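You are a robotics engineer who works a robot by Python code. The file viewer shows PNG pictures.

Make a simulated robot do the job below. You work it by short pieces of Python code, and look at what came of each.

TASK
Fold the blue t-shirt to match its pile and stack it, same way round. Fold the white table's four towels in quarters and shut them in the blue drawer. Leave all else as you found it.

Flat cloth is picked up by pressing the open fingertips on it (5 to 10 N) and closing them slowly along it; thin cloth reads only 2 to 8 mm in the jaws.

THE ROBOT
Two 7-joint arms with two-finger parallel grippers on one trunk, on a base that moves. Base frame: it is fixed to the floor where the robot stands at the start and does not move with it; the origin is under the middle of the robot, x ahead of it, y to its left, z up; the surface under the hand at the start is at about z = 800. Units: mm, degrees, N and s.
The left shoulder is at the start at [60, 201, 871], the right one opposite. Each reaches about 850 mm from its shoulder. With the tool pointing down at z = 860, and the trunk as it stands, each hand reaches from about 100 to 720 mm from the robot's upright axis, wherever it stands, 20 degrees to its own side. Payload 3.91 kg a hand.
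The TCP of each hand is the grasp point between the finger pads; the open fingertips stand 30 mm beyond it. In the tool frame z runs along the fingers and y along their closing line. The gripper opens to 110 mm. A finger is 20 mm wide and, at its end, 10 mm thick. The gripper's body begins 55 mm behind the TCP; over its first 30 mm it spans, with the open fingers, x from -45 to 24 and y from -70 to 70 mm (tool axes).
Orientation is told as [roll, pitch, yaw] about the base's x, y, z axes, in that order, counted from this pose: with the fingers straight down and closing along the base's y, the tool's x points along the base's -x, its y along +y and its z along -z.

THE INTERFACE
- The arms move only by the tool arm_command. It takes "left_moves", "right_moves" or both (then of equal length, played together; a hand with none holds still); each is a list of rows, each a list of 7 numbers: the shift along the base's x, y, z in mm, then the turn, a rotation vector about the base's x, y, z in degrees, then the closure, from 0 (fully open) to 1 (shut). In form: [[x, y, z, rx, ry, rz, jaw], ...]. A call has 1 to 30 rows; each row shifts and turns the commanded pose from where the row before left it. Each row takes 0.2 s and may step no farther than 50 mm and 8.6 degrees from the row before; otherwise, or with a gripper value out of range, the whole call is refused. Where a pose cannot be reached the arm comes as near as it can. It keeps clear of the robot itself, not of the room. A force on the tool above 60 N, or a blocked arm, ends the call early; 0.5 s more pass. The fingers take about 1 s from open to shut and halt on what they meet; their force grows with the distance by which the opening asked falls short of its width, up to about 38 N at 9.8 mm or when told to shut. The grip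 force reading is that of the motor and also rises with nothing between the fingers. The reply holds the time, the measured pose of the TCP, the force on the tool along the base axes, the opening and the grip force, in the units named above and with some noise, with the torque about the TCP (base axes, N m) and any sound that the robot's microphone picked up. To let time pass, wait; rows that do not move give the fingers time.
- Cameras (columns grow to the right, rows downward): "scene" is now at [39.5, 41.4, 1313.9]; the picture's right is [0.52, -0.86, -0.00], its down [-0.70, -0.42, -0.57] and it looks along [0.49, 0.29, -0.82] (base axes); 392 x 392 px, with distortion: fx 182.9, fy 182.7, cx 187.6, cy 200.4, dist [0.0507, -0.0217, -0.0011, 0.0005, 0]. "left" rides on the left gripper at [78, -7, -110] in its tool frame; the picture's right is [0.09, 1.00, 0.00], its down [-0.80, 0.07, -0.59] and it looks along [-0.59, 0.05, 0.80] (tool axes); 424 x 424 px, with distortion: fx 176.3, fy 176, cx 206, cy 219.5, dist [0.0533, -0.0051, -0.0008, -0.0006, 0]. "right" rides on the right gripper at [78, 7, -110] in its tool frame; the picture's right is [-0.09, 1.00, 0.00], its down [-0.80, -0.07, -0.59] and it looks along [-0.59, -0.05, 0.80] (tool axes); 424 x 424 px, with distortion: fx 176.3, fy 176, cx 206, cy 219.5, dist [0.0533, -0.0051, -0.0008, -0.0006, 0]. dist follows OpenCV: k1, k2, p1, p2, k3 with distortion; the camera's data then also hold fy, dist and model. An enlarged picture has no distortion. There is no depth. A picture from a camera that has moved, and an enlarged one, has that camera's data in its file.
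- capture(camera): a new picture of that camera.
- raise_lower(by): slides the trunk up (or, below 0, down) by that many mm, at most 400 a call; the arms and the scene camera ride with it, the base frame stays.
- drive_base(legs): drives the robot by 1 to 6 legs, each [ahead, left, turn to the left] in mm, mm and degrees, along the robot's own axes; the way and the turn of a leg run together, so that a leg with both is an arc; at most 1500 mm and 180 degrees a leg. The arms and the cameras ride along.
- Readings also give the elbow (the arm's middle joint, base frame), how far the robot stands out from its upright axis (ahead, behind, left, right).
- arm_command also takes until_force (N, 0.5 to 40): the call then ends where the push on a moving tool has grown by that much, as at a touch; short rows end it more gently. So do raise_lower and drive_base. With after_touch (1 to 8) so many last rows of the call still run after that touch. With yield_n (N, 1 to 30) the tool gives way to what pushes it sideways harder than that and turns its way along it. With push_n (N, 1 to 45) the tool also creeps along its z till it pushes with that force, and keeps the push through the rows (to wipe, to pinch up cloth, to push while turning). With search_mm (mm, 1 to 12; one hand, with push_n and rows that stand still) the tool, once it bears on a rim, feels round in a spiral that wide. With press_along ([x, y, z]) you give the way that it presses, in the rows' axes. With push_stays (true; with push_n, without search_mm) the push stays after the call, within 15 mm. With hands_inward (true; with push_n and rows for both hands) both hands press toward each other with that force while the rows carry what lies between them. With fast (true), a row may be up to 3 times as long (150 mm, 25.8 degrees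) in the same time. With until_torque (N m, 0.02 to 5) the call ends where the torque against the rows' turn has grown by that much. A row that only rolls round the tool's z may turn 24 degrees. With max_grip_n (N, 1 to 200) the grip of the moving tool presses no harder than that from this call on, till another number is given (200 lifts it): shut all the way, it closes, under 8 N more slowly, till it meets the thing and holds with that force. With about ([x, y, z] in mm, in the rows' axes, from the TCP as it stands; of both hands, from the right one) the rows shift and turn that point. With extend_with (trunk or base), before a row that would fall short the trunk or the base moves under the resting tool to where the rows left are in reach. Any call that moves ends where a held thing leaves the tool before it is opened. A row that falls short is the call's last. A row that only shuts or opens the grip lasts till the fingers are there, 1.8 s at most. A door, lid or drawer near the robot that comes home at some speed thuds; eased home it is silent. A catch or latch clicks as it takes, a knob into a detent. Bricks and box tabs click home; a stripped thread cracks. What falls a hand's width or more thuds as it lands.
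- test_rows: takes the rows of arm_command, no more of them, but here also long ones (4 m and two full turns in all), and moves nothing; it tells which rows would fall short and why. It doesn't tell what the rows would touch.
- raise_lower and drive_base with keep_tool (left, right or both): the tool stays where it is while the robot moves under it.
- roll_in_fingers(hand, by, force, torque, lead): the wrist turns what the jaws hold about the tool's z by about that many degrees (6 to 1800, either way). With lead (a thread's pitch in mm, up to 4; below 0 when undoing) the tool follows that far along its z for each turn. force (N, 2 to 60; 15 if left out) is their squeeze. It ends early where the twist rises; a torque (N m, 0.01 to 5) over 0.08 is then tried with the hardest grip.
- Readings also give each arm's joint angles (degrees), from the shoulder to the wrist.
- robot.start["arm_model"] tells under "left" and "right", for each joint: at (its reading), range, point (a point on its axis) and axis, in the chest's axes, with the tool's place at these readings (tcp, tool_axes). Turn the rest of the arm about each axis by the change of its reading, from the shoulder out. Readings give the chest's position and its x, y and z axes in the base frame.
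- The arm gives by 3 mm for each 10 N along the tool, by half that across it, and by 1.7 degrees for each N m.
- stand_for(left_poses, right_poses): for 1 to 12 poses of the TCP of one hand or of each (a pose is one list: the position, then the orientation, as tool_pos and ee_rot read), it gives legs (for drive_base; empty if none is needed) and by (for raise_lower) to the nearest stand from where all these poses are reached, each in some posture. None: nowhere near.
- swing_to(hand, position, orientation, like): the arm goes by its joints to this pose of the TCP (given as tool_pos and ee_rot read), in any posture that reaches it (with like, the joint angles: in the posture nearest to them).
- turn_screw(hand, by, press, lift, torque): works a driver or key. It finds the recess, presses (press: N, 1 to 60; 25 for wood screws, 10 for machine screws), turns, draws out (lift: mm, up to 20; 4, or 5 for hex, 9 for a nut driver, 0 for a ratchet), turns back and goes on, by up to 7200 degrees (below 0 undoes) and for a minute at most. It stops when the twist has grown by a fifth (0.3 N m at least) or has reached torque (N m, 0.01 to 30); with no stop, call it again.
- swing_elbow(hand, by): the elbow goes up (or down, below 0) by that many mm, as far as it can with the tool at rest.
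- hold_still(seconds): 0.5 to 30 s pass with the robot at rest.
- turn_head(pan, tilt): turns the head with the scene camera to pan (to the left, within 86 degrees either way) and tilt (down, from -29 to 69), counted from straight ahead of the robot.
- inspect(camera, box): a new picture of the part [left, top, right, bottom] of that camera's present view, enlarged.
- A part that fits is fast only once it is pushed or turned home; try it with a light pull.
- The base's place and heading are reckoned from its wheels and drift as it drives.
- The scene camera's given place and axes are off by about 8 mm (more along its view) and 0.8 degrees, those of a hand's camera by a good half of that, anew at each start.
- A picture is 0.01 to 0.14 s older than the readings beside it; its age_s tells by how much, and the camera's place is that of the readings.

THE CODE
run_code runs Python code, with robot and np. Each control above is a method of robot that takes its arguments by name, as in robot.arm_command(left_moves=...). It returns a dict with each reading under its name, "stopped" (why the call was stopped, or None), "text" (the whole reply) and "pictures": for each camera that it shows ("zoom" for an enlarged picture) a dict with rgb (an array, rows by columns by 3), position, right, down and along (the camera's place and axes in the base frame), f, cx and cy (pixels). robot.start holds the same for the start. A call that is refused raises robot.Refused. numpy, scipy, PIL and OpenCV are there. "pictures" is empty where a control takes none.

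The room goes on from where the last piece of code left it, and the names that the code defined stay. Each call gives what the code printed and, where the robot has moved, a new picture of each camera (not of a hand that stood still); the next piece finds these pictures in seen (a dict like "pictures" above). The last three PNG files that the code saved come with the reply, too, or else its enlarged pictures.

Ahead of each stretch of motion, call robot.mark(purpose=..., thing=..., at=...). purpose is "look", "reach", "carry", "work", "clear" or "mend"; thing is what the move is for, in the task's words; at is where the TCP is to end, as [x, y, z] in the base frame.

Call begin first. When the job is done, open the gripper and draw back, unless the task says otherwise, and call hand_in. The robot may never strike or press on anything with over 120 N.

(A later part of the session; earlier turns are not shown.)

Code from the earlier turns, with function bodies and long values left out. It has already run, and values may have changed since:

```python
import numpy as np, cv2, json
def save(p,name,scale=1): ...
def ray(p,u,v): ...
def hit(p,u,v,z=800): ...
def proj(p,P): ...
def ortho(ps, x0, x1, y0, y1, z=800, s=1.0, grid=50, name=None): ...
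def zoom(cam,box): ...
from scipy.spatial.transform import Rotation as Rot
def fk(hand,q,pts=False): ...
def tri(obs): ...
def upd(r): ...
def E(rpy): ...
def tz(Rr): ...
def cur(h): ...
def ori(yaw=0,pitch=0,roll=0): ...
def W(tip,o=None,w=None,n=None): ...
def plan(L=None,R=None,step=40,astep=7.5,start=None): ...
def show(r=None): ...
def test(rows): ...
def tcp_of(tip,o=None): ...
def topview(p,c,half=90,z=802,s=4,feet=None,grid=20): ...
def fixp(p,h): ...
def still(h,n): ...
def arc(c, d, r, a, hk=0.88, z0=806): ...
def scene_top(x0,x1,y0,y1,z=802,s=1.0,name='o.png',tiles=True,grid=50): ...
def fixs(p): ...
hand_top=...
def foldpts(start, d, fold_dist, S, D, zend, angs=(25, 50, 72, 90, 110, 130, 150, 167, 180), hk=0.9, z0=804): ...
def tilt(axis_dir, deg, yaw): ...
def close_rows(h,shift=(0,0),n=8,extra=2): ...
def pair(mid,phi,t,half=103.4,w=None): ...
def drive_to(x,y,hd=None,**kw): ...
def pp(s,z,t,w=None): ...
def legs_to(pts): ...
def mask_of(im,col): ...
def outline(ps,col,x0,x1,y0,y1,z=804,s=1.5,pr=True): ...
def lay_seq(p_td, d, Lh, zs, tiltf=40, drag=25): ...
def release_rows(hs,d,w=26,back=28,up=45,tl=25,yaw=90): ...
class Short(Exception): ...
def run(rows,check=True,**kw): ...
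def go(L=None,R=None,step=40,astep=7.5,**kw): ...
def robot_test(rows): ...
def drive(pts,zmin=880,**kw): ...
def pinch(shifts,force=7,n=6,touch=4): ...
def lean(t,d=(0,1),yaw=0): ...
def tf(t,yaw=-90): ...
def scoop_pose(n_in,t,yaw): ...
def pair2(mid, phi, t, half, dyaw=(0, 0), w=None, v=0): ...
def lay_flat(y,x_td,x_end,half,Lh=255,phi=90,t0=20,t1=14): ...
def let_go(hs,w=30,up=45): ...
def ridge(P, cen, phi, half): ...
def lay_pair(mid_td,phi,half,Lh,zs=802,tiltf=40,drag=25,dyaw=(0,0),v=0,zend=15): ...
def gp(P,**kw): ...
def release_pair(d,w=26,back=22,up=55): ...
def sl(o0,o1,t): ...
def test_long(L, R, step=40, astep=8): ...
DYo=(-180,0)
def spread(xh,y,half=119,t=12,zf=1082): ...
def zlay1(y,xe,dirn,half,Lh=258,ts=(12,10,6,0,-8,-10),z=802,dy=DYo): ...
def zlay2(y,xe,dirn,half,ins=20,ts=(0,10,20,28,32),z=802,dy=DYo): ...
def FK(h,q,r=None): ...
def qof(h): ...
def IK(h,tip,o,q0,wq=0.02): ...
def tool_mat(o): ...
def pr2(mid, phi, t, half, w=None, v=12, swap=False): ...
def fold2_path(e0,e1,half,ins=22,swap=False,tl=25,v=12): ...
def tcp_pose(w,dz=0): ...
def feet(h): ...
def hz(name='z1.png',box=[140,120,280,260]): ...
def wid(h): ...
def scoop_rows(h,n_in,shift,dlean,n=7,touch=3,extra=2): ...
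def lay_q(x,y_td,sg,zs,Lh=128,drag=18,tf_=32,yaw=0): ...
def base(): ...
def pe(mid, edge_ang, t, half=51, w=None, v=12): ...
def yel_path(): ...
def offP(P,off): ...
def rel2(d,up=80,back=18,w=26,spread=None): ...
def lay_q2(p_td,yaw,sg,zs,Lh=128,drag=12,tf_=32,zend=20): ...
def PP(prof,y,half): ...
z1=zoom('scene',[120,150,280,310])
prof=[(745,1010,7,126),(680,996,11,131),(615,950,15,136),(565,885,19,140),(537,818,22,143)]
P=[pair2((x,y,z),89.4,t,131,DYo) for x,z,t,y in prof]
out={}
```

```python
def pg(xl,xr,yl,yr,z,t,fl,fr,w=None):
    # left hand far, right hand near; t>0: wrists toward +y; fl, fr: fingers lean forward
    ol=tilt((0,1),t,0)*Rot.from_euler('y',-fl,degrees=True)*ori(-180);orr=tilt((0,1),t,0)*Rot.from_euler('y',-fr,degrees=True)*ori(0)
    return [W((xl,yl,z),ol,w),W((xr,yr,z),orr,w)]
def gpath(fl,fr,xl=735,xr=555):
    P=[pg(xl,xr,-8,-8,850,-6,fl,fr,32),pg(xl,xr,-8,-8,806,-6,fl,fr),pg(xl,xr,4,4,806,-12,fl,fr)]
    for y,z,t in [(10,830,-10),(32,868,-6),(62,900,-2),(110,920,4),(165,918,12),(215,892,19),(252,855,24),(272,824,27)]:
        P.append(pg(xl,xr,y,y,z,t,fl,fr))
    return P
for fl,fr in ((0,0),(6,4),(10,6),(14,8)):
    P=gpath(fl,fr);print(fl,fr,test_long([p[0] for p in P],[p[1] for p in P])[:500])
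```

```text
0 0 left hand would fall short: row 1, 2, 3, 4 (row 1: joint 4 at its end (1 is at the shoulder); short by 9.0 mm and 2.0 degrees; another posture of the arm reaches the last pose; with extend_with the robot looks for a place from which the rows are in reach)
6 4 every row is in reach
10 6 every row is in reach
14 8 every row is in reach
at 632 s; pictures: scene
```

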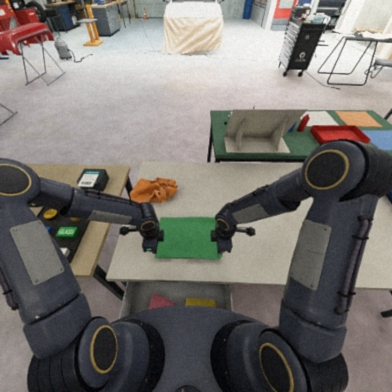

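```python
robot.mark(purpose='reach',thing='green towel: right edge',at=[640,-12,840])
A=pg(735,555,-9,-7,832,-6,10,8);A[0]['w']=30;A[1]['w']=34
go([W((700,130,895),sl(cur('left')[1],A[0]['o'],.65),30),W(A[0]['tip']+[-3,15,35],A[0]['o'],30),A[0]],[W((540,0,885),sl(cur('right')[1],A[1]['o'],.65),34),W(A[1]['tip']+[-3,0,30],A[1]['o'],34),A[1]],step=40,astep=8)
hand_top((725,5),(560,5),half=60,z=806,s=5,fl=[(735,-9,0,30)],fr=[(555,-7,0,34)])
hz('z1.png',[130,110,290,270])
```

```text
t 635.3 stopped: None base [135.1, 136.3, 0.0]
  left tip [735.3  -8.9 831.1] rot [-6.0, 10.1, 179.0] F [-0.3, 0.7, 0.4] w 29.5 g 0.1 q [-24, 98, 37, 31, -71, 72, -126]
  right tip [554.9  -6.8 832.2] rot [5.7, -8.0, -1.0] F [0.4, 0.1, -0.5] w 32.5 g 0.1 q [-16, 52, -18, 118, -13, 5, 17]
at 635 s; pictures: scene, right, left, o1.png, z1.png
```

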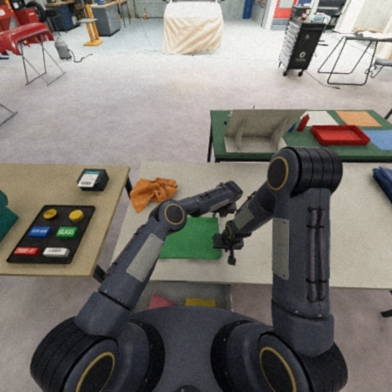

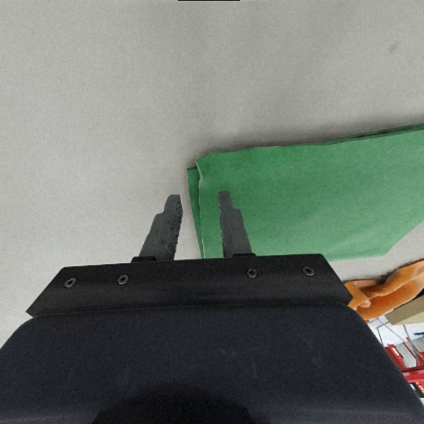

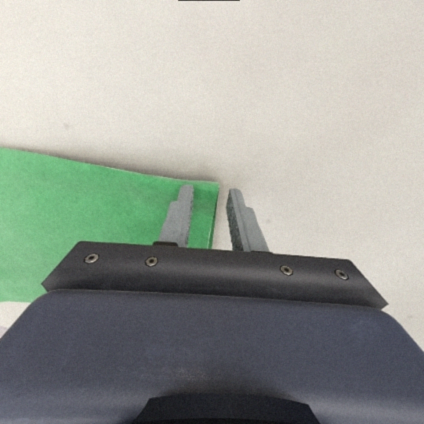

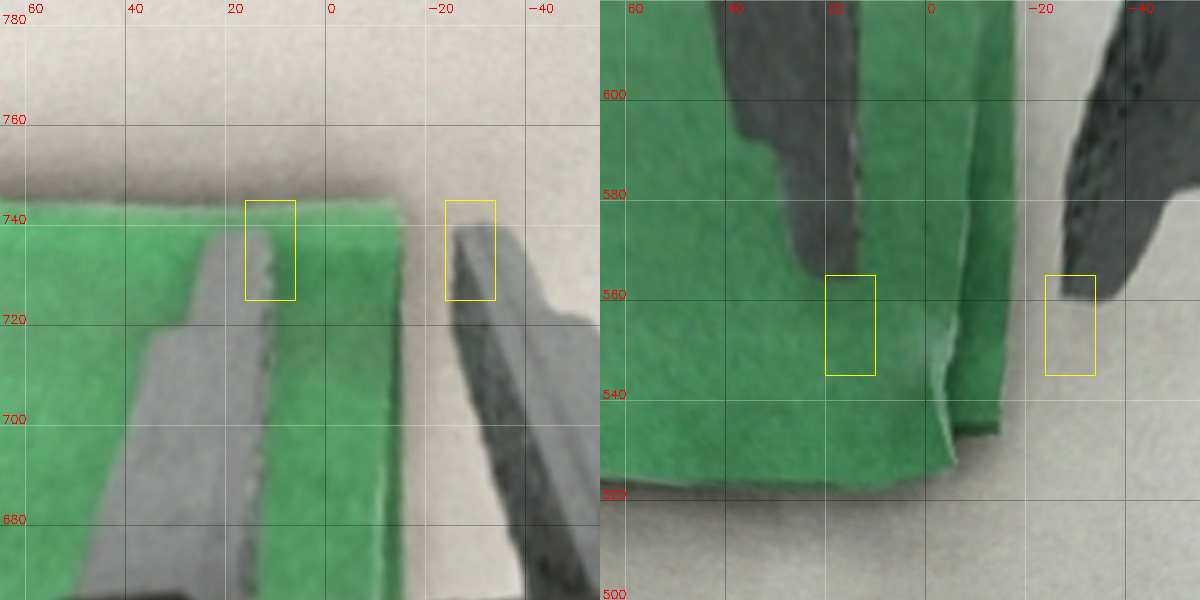

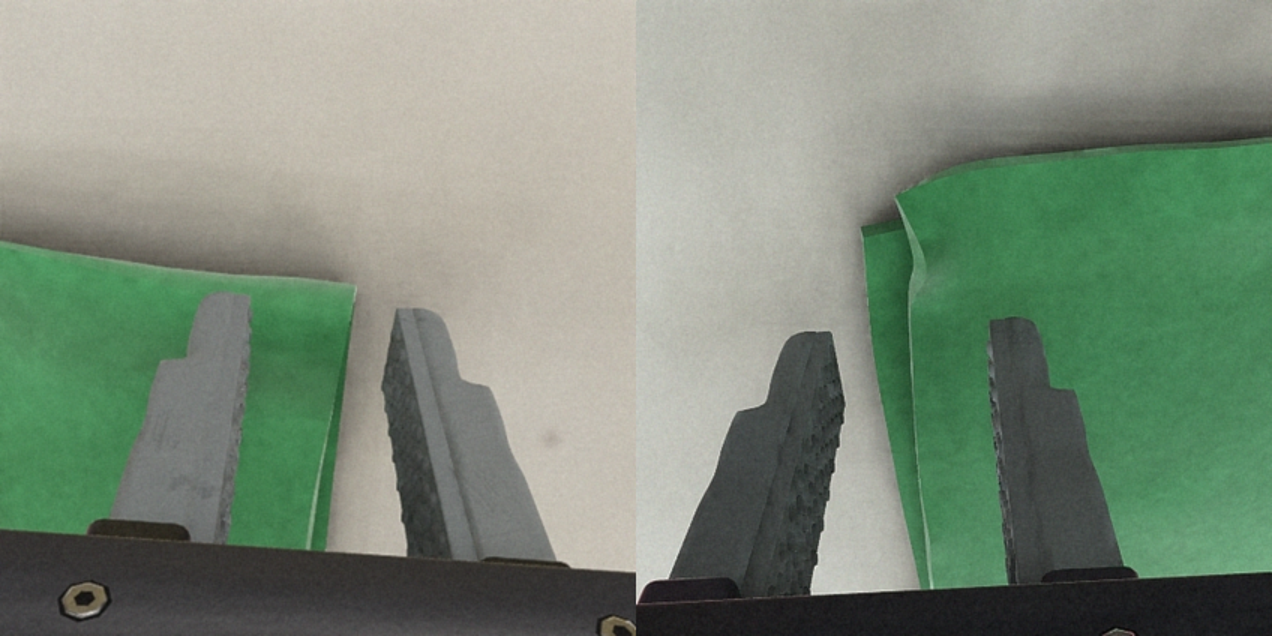

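```python
robot.mark(purpose='work',thing='green towel: pinch the right edge',at=[636,0,836])
A=pg(728,552,-8,-5,810,-6,10,8)
go([A[0]],[A[1]],step=12)
r=run({'left':scoop_rows('left',(0,1),12,6,n=6,touch=4,extra=1),'right':scoop_rows('right',(0,1),13,6,n=6,touch=4,extra=1)},push_n=7);show(r)
hz('z0.png')
if min(wid('left'),wid('right'))>1:
    robot.mark(purpose='work',thing='green towel: second fold',at=[636,280,850])
    go([W(cur('left')[0]+[0,5,26])],[W(cur('right')[0]+[0,5,26])],step=15)
    hz('z1.png',[130,110,290,270])
```

```text
t 636.2 stopped: None base [135.1, 136.3, 0.0]
  left tip [727.7  -8.4 809.9] rot [-6.1, 10.1, 179.0] F [-0.4, 0.7, 0.7] w 29.5 g 0.4 q [-23, 99, 36, 33, -72, 70, -124]
  right tip [552.2  -4.5 810.2] rot [6.3, -7.9, -1.1] F [0.1, -0.3, 0.1] w 32.5 g 0.0 q [-14, 56, -17, 117, -13, 1, 17]
t 638.8 stopped: None base [135.1, 136.3, 0.0]
  left tip [728.9   3.4 806.3] rot [-12.0, 9.6, 177.9] F [-1.5, -0.9, 6.5] w 6.5 g 8.1 q [-26, 102, 34, 25, -72, 75, -128]
  right tip [554.2   8.6 806.1] rot [12.2, -8.2, -1.8] F [1.6, -1.9, 6.2] w 7.5 g 5.3 q [-6, 56, -10, 116, -15, 0, 15]
t 639.9 stopped: None base [135.1, 136.3, 0.0]
  left tip [729.1   9.4 829.1] rot [-12.0, 9.4, 177.9] F [-0.9, 0.5, -0.1] w 3.8 g 38.4 q [-25, 98, 34, 30, -71, 76, -126]
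  right tip [552.8  13.8 830.3] rot [12.1, -8.1, -1.8] F [1.4, 0.3, -0.1] w 4.0 g 37.9 q [-8, 52, -10, 118, -14, 3, 15]
at 640 s; pictures: scene, right, left, z0.png, z1.png
```

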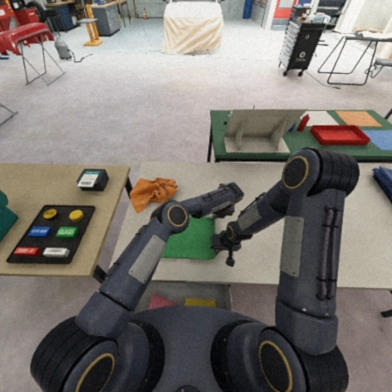

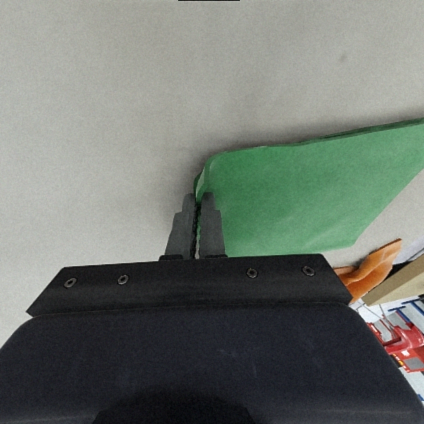

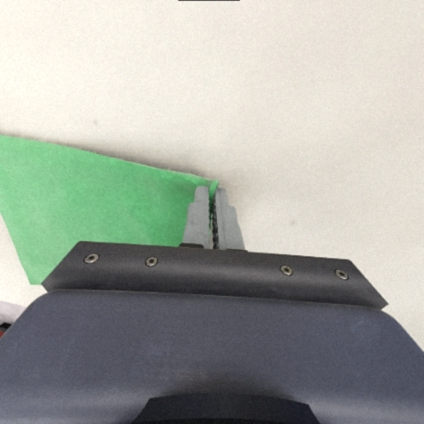

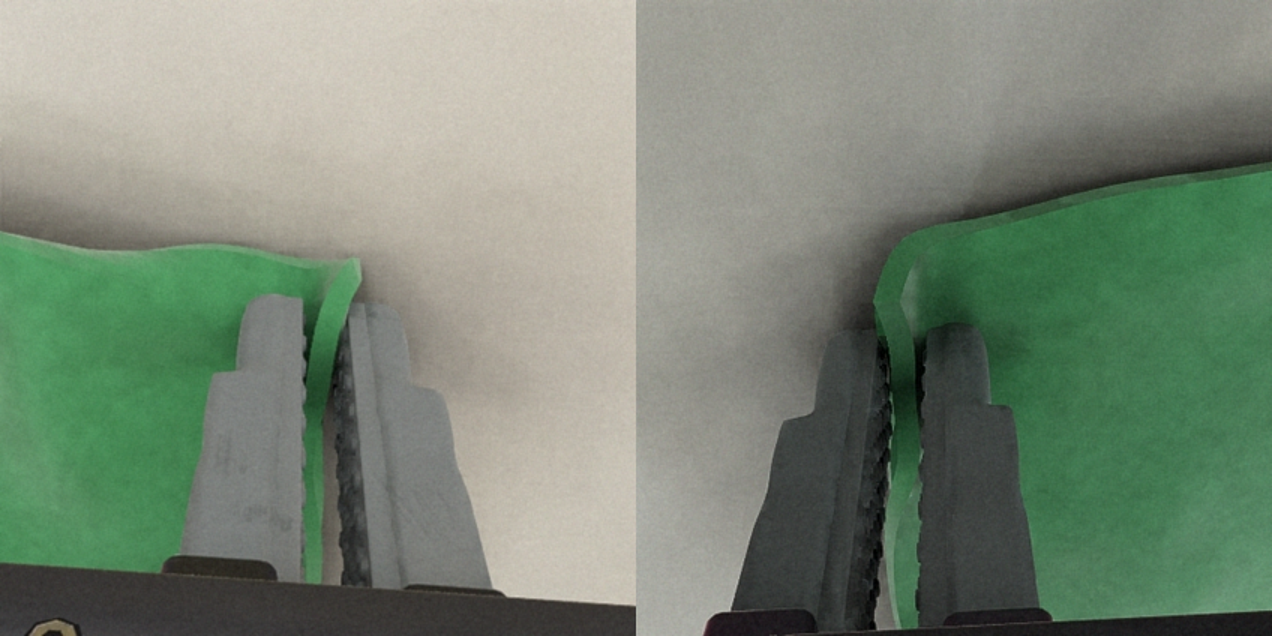

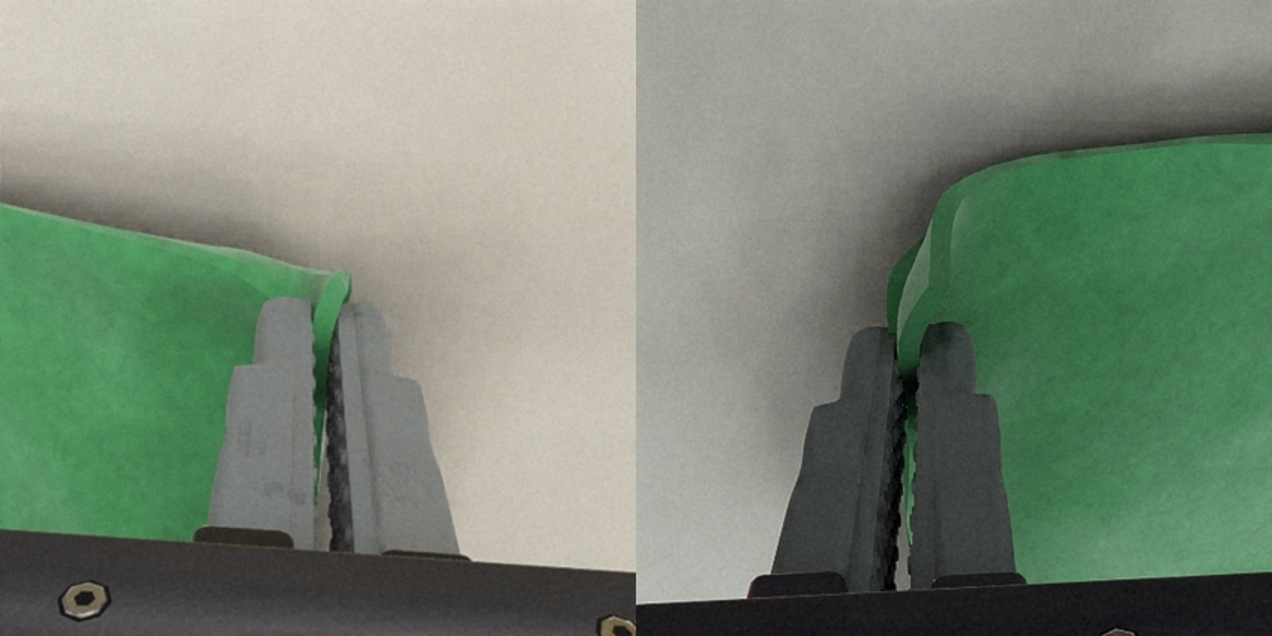

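```python
P=[pg(728.5,553,y,y+3,z,t,10,8) for y,z,t in [(32,868,-7),(60,900,-2),(108,921,4),(163,919,12),(213,894,19),(250,856,24)]]
gp(P,step=25,astep=6)
hand_top((700,230),(580,230),half=100,z=806,s=3)
hz('z1.png',[110,100,310,300])
```

```text
t 644.3 stopped: None base [135.1, 136.3, 0.0]
  left tip [728.  250.9 855.9] rot [24.1, 9.4, -175.6] F [-1.0, 0.9, 0.6] w 3.5 g 38.1 q [31, 72, 48, 81, -63, 44, -145]
  right tip [552.9 253.1 855.6] rot [-24.0, -6.8, 3.2] F [0.4, 0.3, -1.3] w 3.8 g 37.7 q [-64, 83, -27, 71, -6, 58, 54]
at 644 s; pictures: scene, right, left, o1.png, z1.png
```

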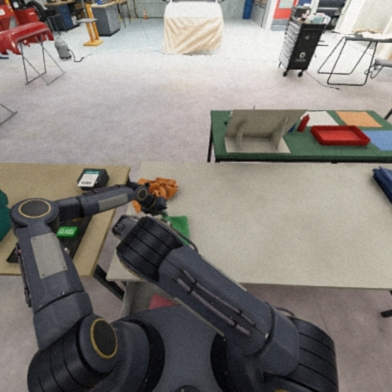

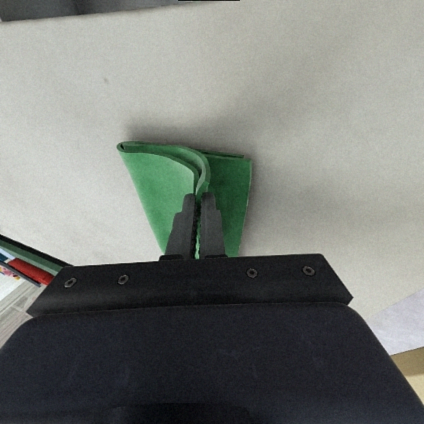

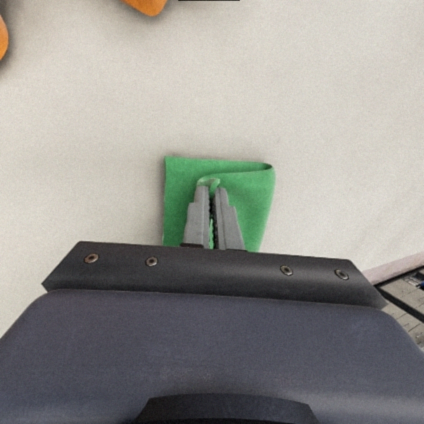

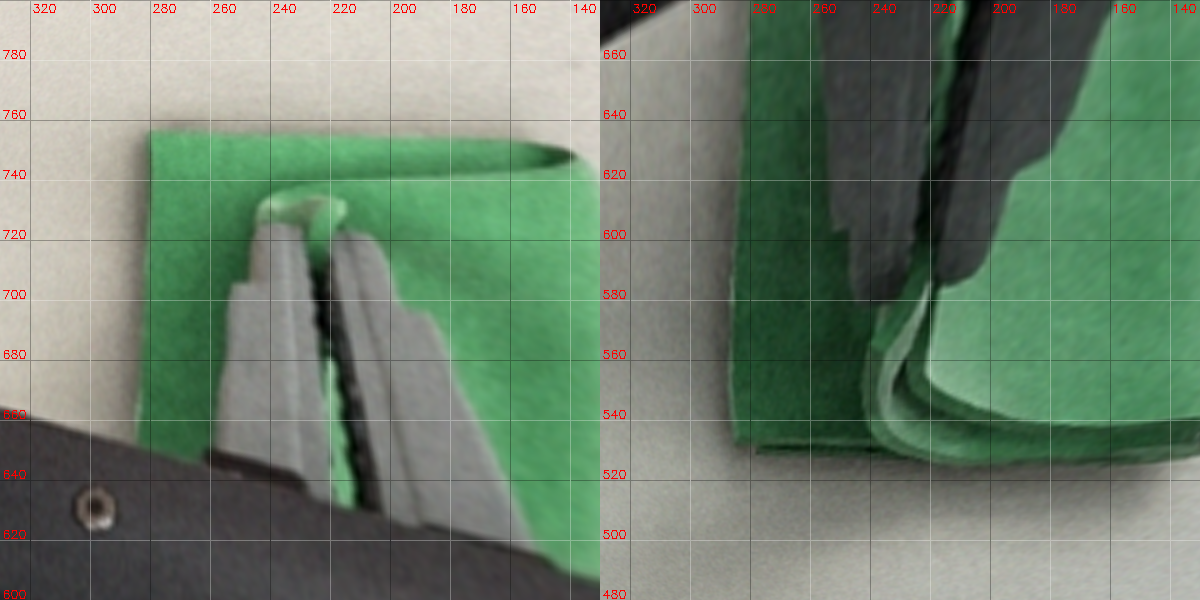

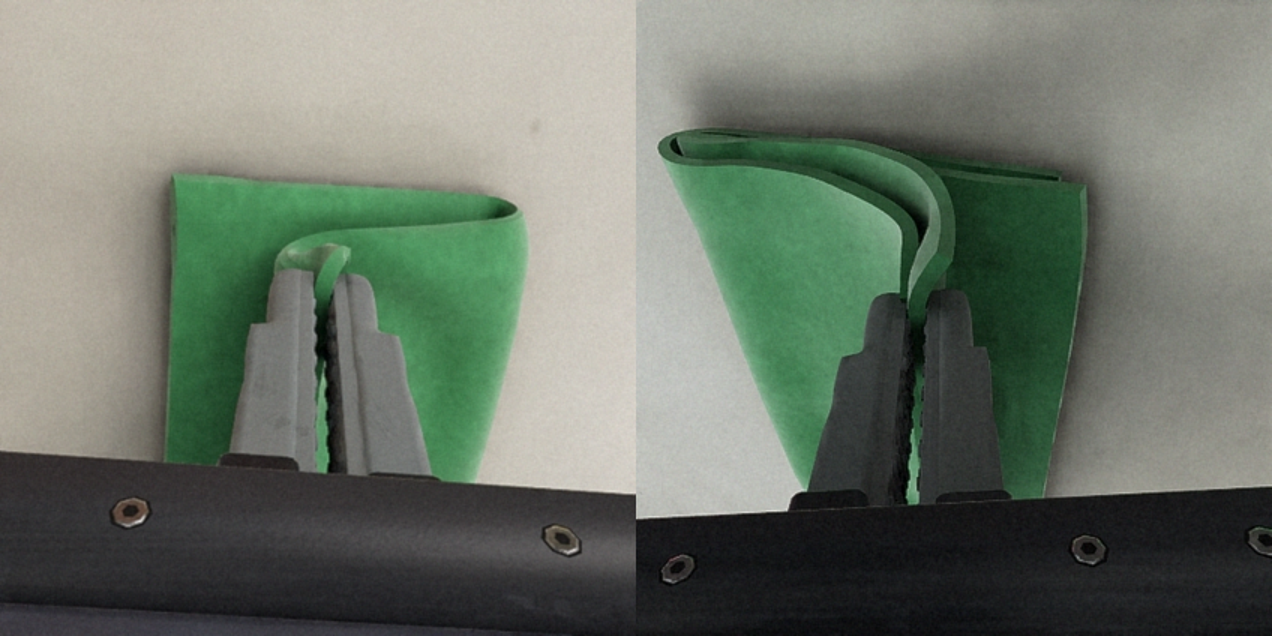

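```python
gp([pg(731,555.5,268,272,823,27,10,8)],step=14)
robot.mark(purpose='clear',thing='green towel',at=[640,295,930])
go(*rel2((0,1)),step=30,astep=7)
hand_top((660,210),(620,210),half=130,z=812,s=2.3)
hz('z1.png',[60,60,360,360])
```

```text
t 645.3 stopped: None base [135.1, 136.3, 0.0]
  left tip [731.7 266.9 823.5] rot [27.7, 8.8, -175.6] F [-1.5, 0.7, 2.9] w 3.8 g 38.4 q [36, 77, 50, 77, -61, 44, -153]
  right tip [555.5 272.1 823.1] rot [-27.2, -7.4, 3.7] F [1.3, -0.6, -0.4] w 4.0 g 37.2 q [-63, 92, -27, 62, -6, 63, 56]
t 648.0 stopped: None base [135.1, 136.3, 0.0]
  left tip [739.6 288.  902.4] rot [5.4, 9.9, -179.3] F [0.0, 0.6, -0.1] w 29.8 g 0.2 q [21, 64, 43, 78, -68, 57, -138]
  right tip [547.9 293.4 903.2] rot [-5.2, -8.4, 0.8] F [0.3, 0.0, -1.0] w 30.0 g 0.1 q [-62, 70, -22, 82, -2, 44, 51]
at 648 s; pictures: scene, right, left, o1.png, z1.png
```

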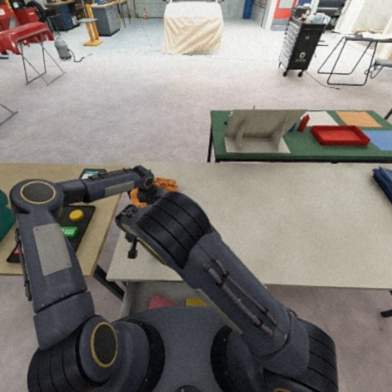

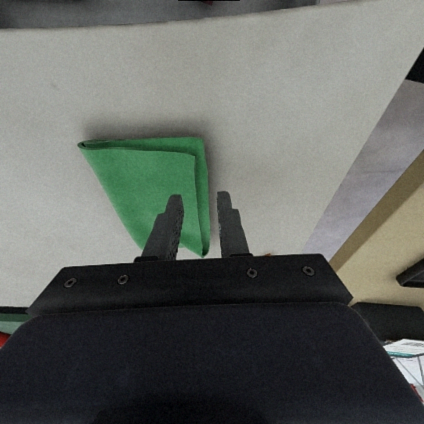

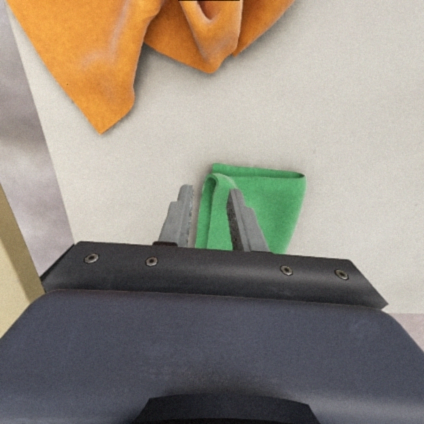

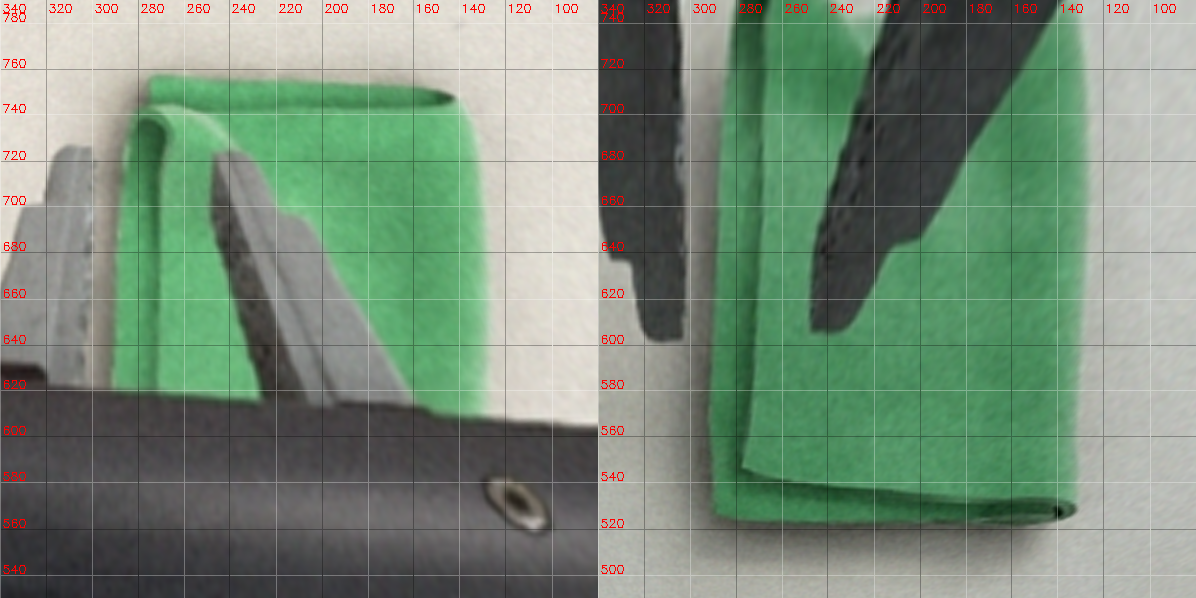

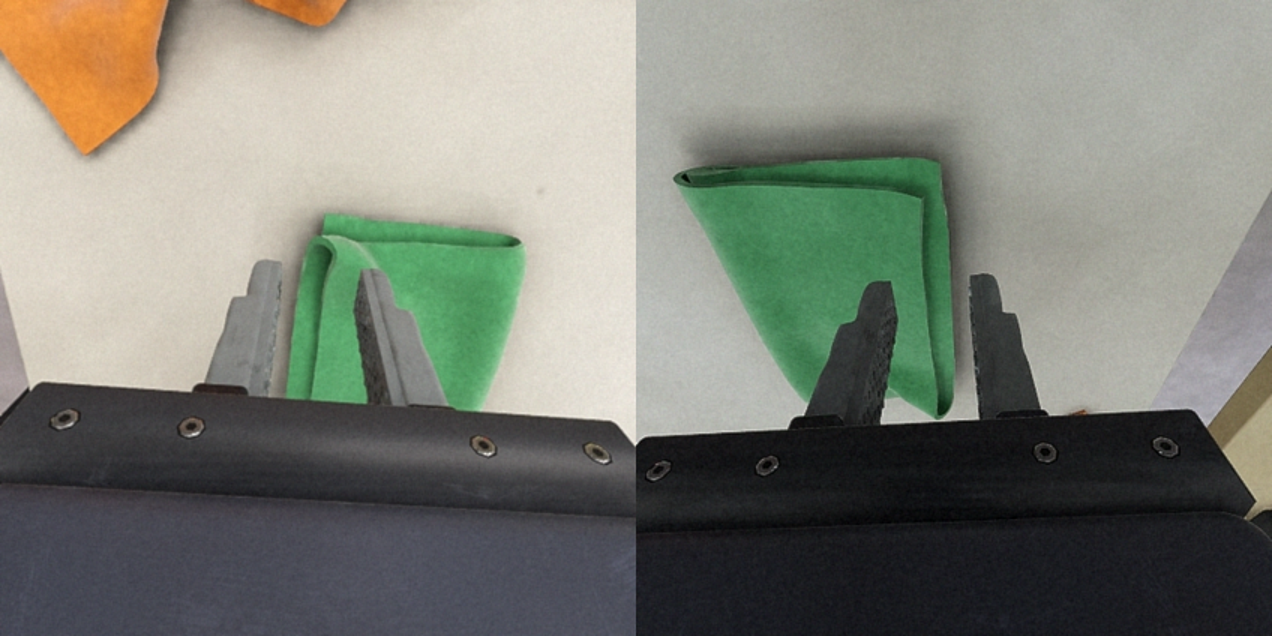

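```python
robot.mark(purpose='mend',thing='pink towel: take it out to refold',at=[255,315,850])
b=base()
L=[W((620,330,945),ori(-140),30),W((b[0]+310,b[1]+150,945),ori(-90),30)]
R=[W((545,110,935),ori(25),30),W((b[0]+380,b[1]-190,950),ori(65),30)]
off=np.array([b[0]-5,b[1]-180,0]);oP=scoop_pose((1,0),3,-90)
for dx in (0,15,30):
    off=np.array([b[0]-5+dx,b[1]-180,0])
    print(dx,test_long(L+[W(np.array([256,312,800])+off,oP),W(np.array([256,312,646])+off,oP),W(np.array([300,312,900])+off,oP),W(np.array([400,280,1150])+off,tf(20))],R+[W(None)]*4)[:400])
```

```text
0 every row is in reach
15 every row is in reach
30 every row is in reach
at 648 s; pictures: scene
```

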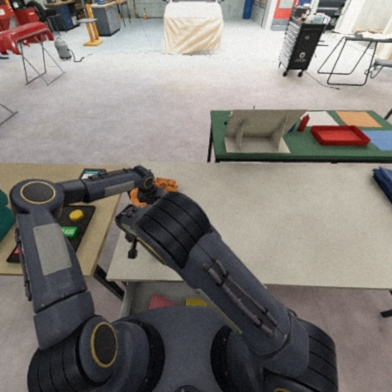

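```python
go(L,R,step=40,astep=8)
drive([(-2,180,0)])
pl_=fixp(robot.capture(camera='left')['pictures']['left'],'left')
scene_top(200,450,-60,410,z=650,s=2)
go([W((270,312,830),oP,30),W((257,312,690),oP,30)],None,step=40,astep=8)
hand_top((275,305),None,half=70,z=648,s=5,fl=[(257,312,90,30)])
zl=zoom('left',[110,90,310,290]);save(zl,'z1.png',2)
```

```text
t 651.7 stopped: None base [135.1, 136.3, 0.0]
  left tip [444.6 286.6 945.7] rot [-0.1, 0.1, -90.1] F [0.0, 0.2, -0.1] w 29.8 g 0.1 q [14, 29, 33, 134, -56, 43, -25]
  right tip [514.2 -53.7 949.8] rot [0.4, 0.2, 65.0] F [0.0, 0.1, -0.2] w 30.0 g 0.0 q [-11, 28, -9, 121, -27, 36, -39]
t 653.5 stopped: None base [-2.9, 183.8, -0.0]
  left tip [304.2 330.3 945.8] rot [-0.1, 0.1, -90.3] F [0.2, 0.1, 0.2] w 29.8 g 0.1 q [14, 29, 33, 134, -56, 43, -25]
  right tip [373.2  -9.9 949.5] rot [0.4, 0.2, 64.9] F [0.6, 0.0, 0.0] w 30.0 g 0.1 q [-11, 28, -9, 121, -27, 36, -39]
t 656.0 stopped: None base [-3.0, 183.9, -0.0]
  left tip [257.5 313.  691.2] rot [3.0, 0.0, -89.9] F [-0.1, 0.3, -0.2] w 29.8 g 0.1 q [16, 84, 10, 125, -139, 46, 40]
  right tip [373.5 -10.  949.2] rot [0.4, 0.2, 64.9] F [0.4, 0.0, -0.3] w 30.0 g 0.1 q [-11, 28, -9, 121, -27, 36, -39]
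at 656 s; pictures: scene, right, left, o.png, o1.png, z1.png
```

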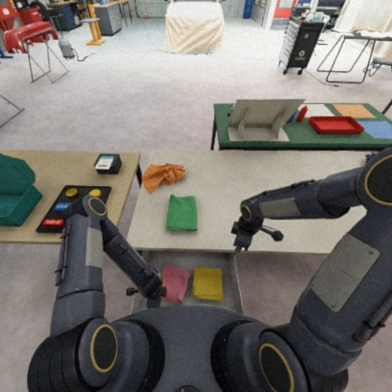

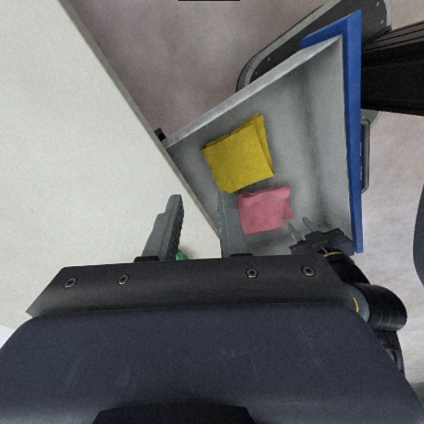

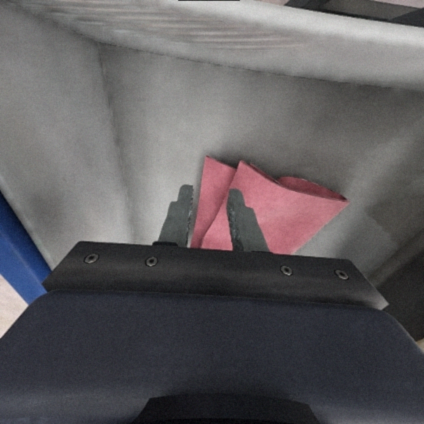

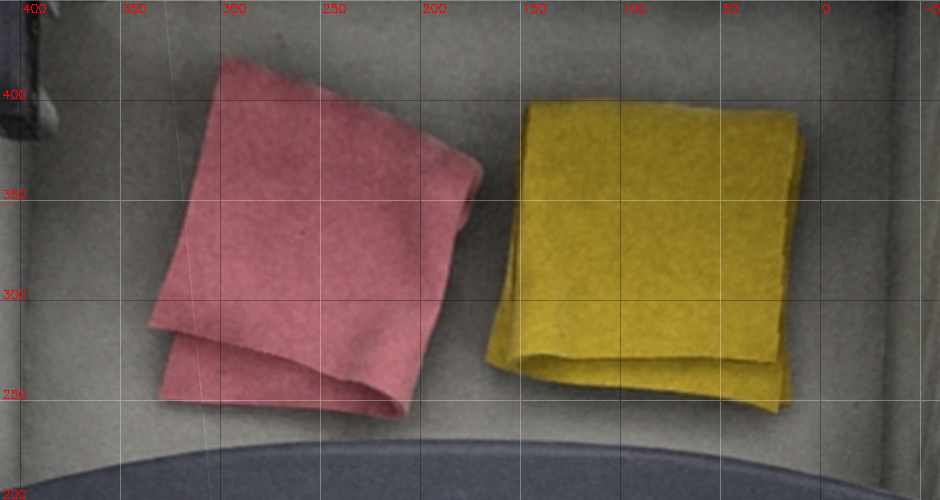

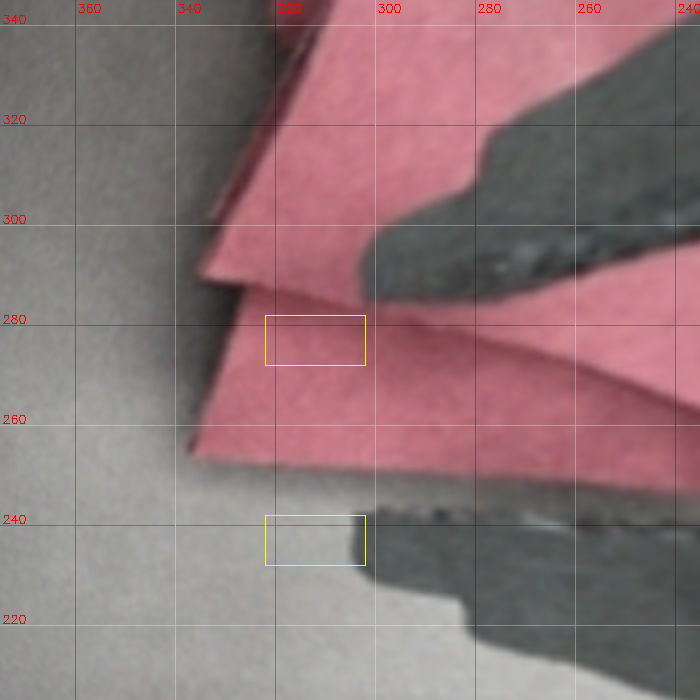

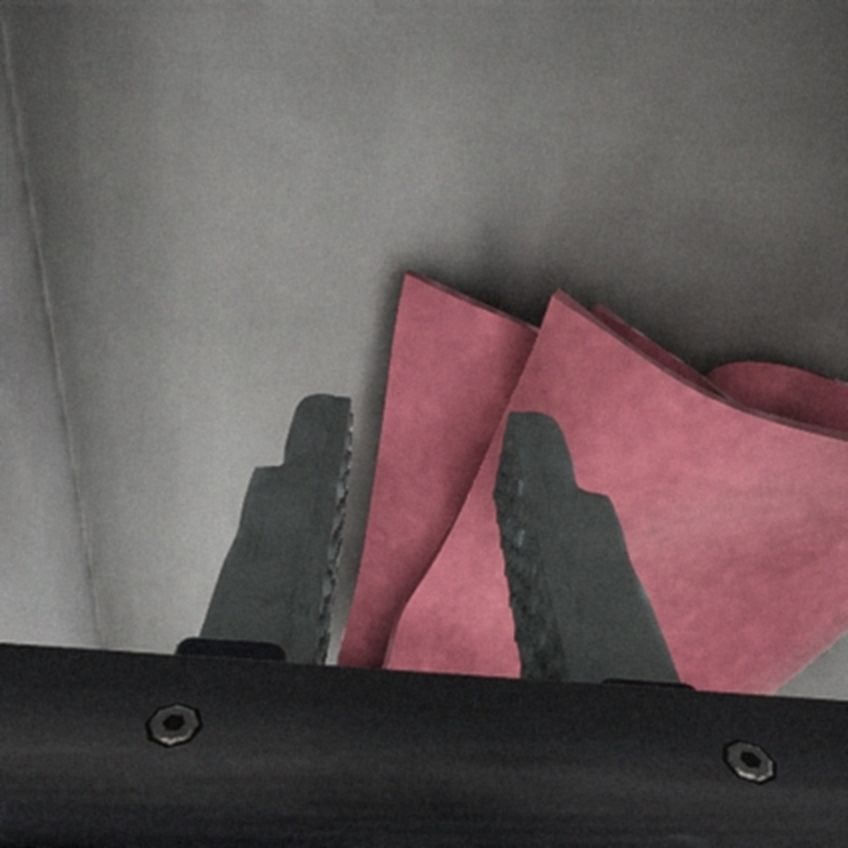

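```python
go([W((259,319,652),oP,30)],None,step=14)
r=run({'left':scoop_rows('left',(1,0),11,5,n=6,touch=4,extra=1)},push_n=7);show(r)
if wid('left')>1:
    go([W(cur('left')[0]+[3,0,30])],None,step=15)
    zl=zoom('left',[110,90,310,290]);save(zl,'z1.png',2)
```

```text
t 657.1 stopped: None base [-2.9, 183.9, -0.0]
  left tip [259.4 319.  651.3] rot [3.0, 0.0, -89.9] F [-0.1, 0.4, 0.2] w 29.8 g 0.0 q [19, 89, 7, 119, -143, 45, 40]
  right tip [373.5 -10.  949.3] rot [0.4, 0.2, 64.9] F [0.2, -0.2, -0.4] w 30.0 g 0.0 q [-11, 28, -9, 121, -27, 36, -39]
t 659.6 stopped: None base [-3.0, 183.9, -0.0]
  left tip [269.9 319.2 642.1] rot [7.9, 0.0, -90.1] F [-1.3, 1.0, 5.5] w 2.0 g 38.3 q [21, 92, 8, 118, -150, 50, 42]
  right tip [373.4 -10.1 949.1] rot [0.4, 0.2, 64.9] F [0.2, -0.1, -0.3] w 30.0 g 0.2 q [-11, 28, -9, 121, -27, 36, -39]
t 660.3 stopped: stopped in row 3 (left hand): the held thing left the tool; the commanded pose is now the measured one base [-2.9, 183.9, -0.0]
  left tip [272.7 319.  662.9] rot [8.0, -0.1, -90.0] F [0.0, 0.3, 0.1] w 0.0 g 25.6 q [20, 88, 9, 122, -148, 50, 42]
  right tip [373.5 -10.1 950.6] rot [0.4, 0.2, 64.9] F [0.3, 0.0, -0.5] w 30.0 g 0.0 q [-12, 28, -9, 121, -27, 36, -39]
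Traceback (most recent call last):
  File "code161", line 4, in <module>
    go([W(cur('left')[0]+[3,0,30])],None,step=15)
    ~~^^^^^^^^^^^^^^^^^^^^^^^^^^^^^^^^^^^^^^^^^^^
  File "code54", line 21, in go
    r=run(rows,**kw);show(r);return r
  File "code54", line 10, in run
    if r['stopped'] and check: show(r);raise Short(str(r['stopped']))
                                       ^^^^^^^^^^^^^^^^^^^^^^^^^^^^^^
Short: stopped in row 3 (left hand): the held thing left the tool; the commanded pose is now the measured one
at 660 s; pictures: scene, left
```

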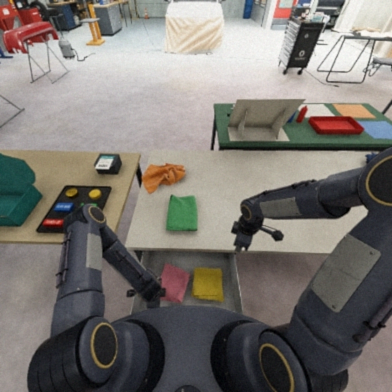

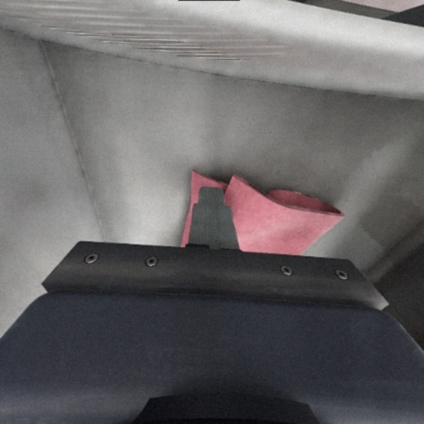

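```python
robot.mark(purpose='mend',thing='pink towel: pinch the corner anew',at=[260,319,675])
go([W((262,319,668),oP,32,n=3)],None,step=15)
hand_top((285,305),None,half=70,z=645,s=5,fl=[(262,319,90,32)])
zl=zoom('left',[110,90,310,290]);save(zl,'z1.png',2)
```

```text
t 662.1 stopped: None base [-3.0, 183.9, -0.0]
  left tip [260.9 319.7 667.9] rot [3.0, -0.1, -90.0] F [0.1, 0.2, 0.0] w 32.0 g 0.0 q [18, 86, 8, 122, -141, 45, 39]
  right tip [373.4 -10.  950.5] rot [0.4, 0.2, 64.9] F [0.2, 0.1, -0.5] w 30.0 g 0.0 q [-12, 28, -9, 121, -27, 36, -39]
at 662 s; pictures: scene, left, o1.png, z1.png
```

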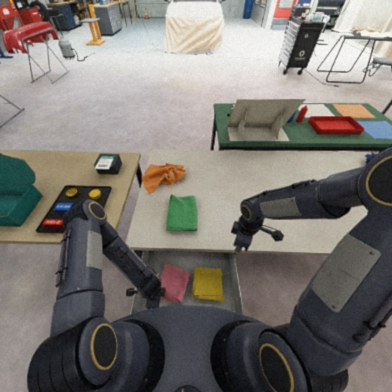

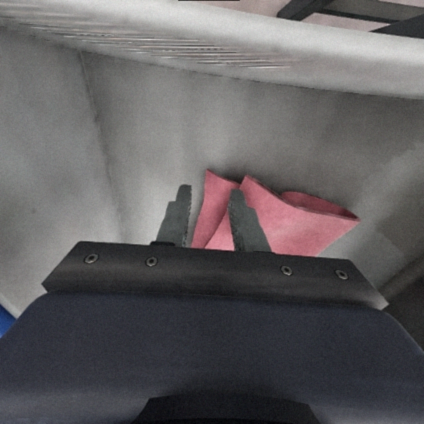

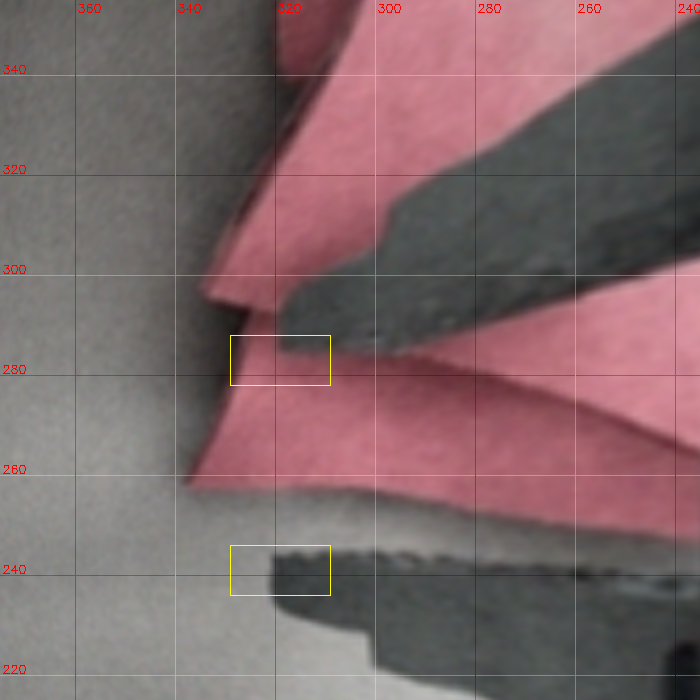

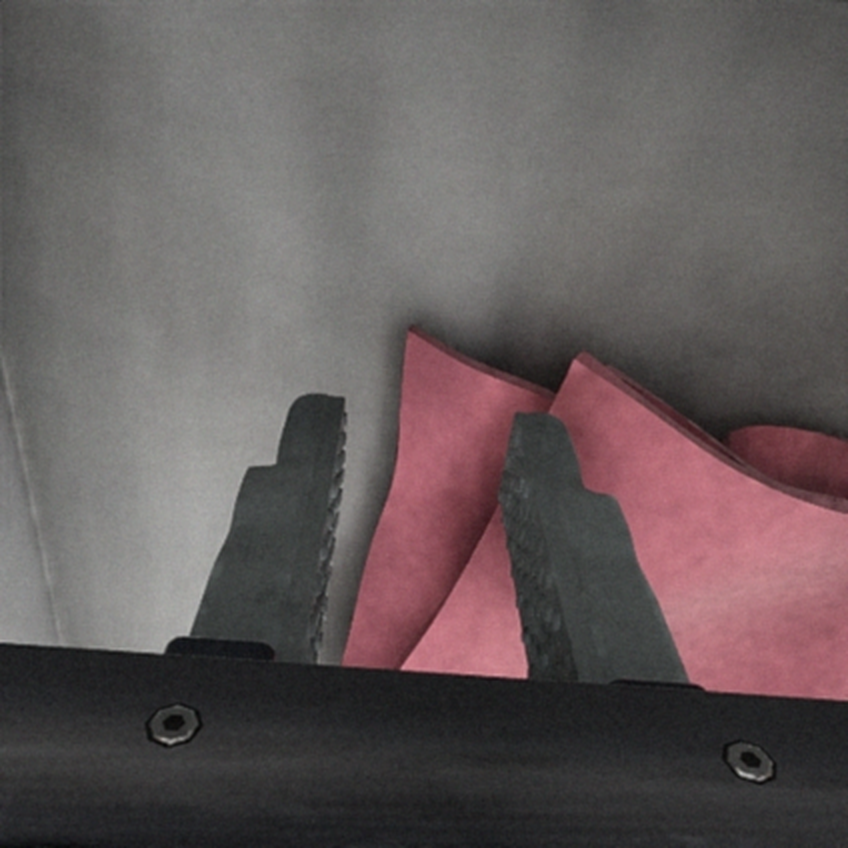

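```python
o2_=scoop_pose((1,0),2,-90)
go([W((265,317,646),o2_,32)],None,step=12)
r=run({'left':scoop_rows('left',(1,0),8,0,n=7,touch=4,extra=1)},push_n=7);show(r)
zl=zoom('left',[130,110,290,270]);save(zl,'z0.png',2)
if wid('left')>1:
    go([W(cur('left')[0]+[3,0,30])],None,step=15)
    zl=zoom('left',[110,90,310,290]);save(zl,'z1.png',2)
```

```text
t 662.9 stopped: None base [-2.9, 183.9, -0.0]
  left tip [265.3 316.3 647.3] rot [2.2, 0.0, -90.0] F [-0.2, 0.3, 2.3] w 32.0 g 0.0 q [18, 89, 8, 117, -140, 43, 37]
  right tip [373.5 -10.1 950.5] rot [0.4, 0.2, 64.9] F [0.2, -0.1, -0.4] w 30.0 g 0.1 q [-12, 28, -9, 121, -27, 36, -39]
t 665.5 stopped: None base [-3.0, 183.9, -0.0]
  left tip [272.1 316.2 644.3] rot [2.1, 0.1, -90.0] F [-1.4, 0.3, 6.9] w 2.0 g 0.9 q [18, 89, 8, 116, -139, 42, 36]
  right tip [373.3 -10.2 950.5] rot [0.4, 0.2, 64.9] F [0.2, 0.0, -0.4] w 30.0 g 0.1 q [-12, 28, -9, 121, -27, 36, -39]
t 666.6 stopped: None base [-2.9, 183.9, -0.0]
  left tip [276.2 316.7 672.4] rot [2.1, 0.2, -89.9] F [-0.1, 0.2, 0.0] w 0.0 g 29.8 q [16, 84, 9, 120, -136, 41, 36]
  right tip [373.3 -10.2 952. ] rot [0.4, 0.2, 64.9] F [0.1, 0.0, -0.2] w 30.0 g 0.1 q [-12, 28, -9, 121, -27, 37, -39]
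at 667 s; pictures: scene, left, z0.png, z1.png
```

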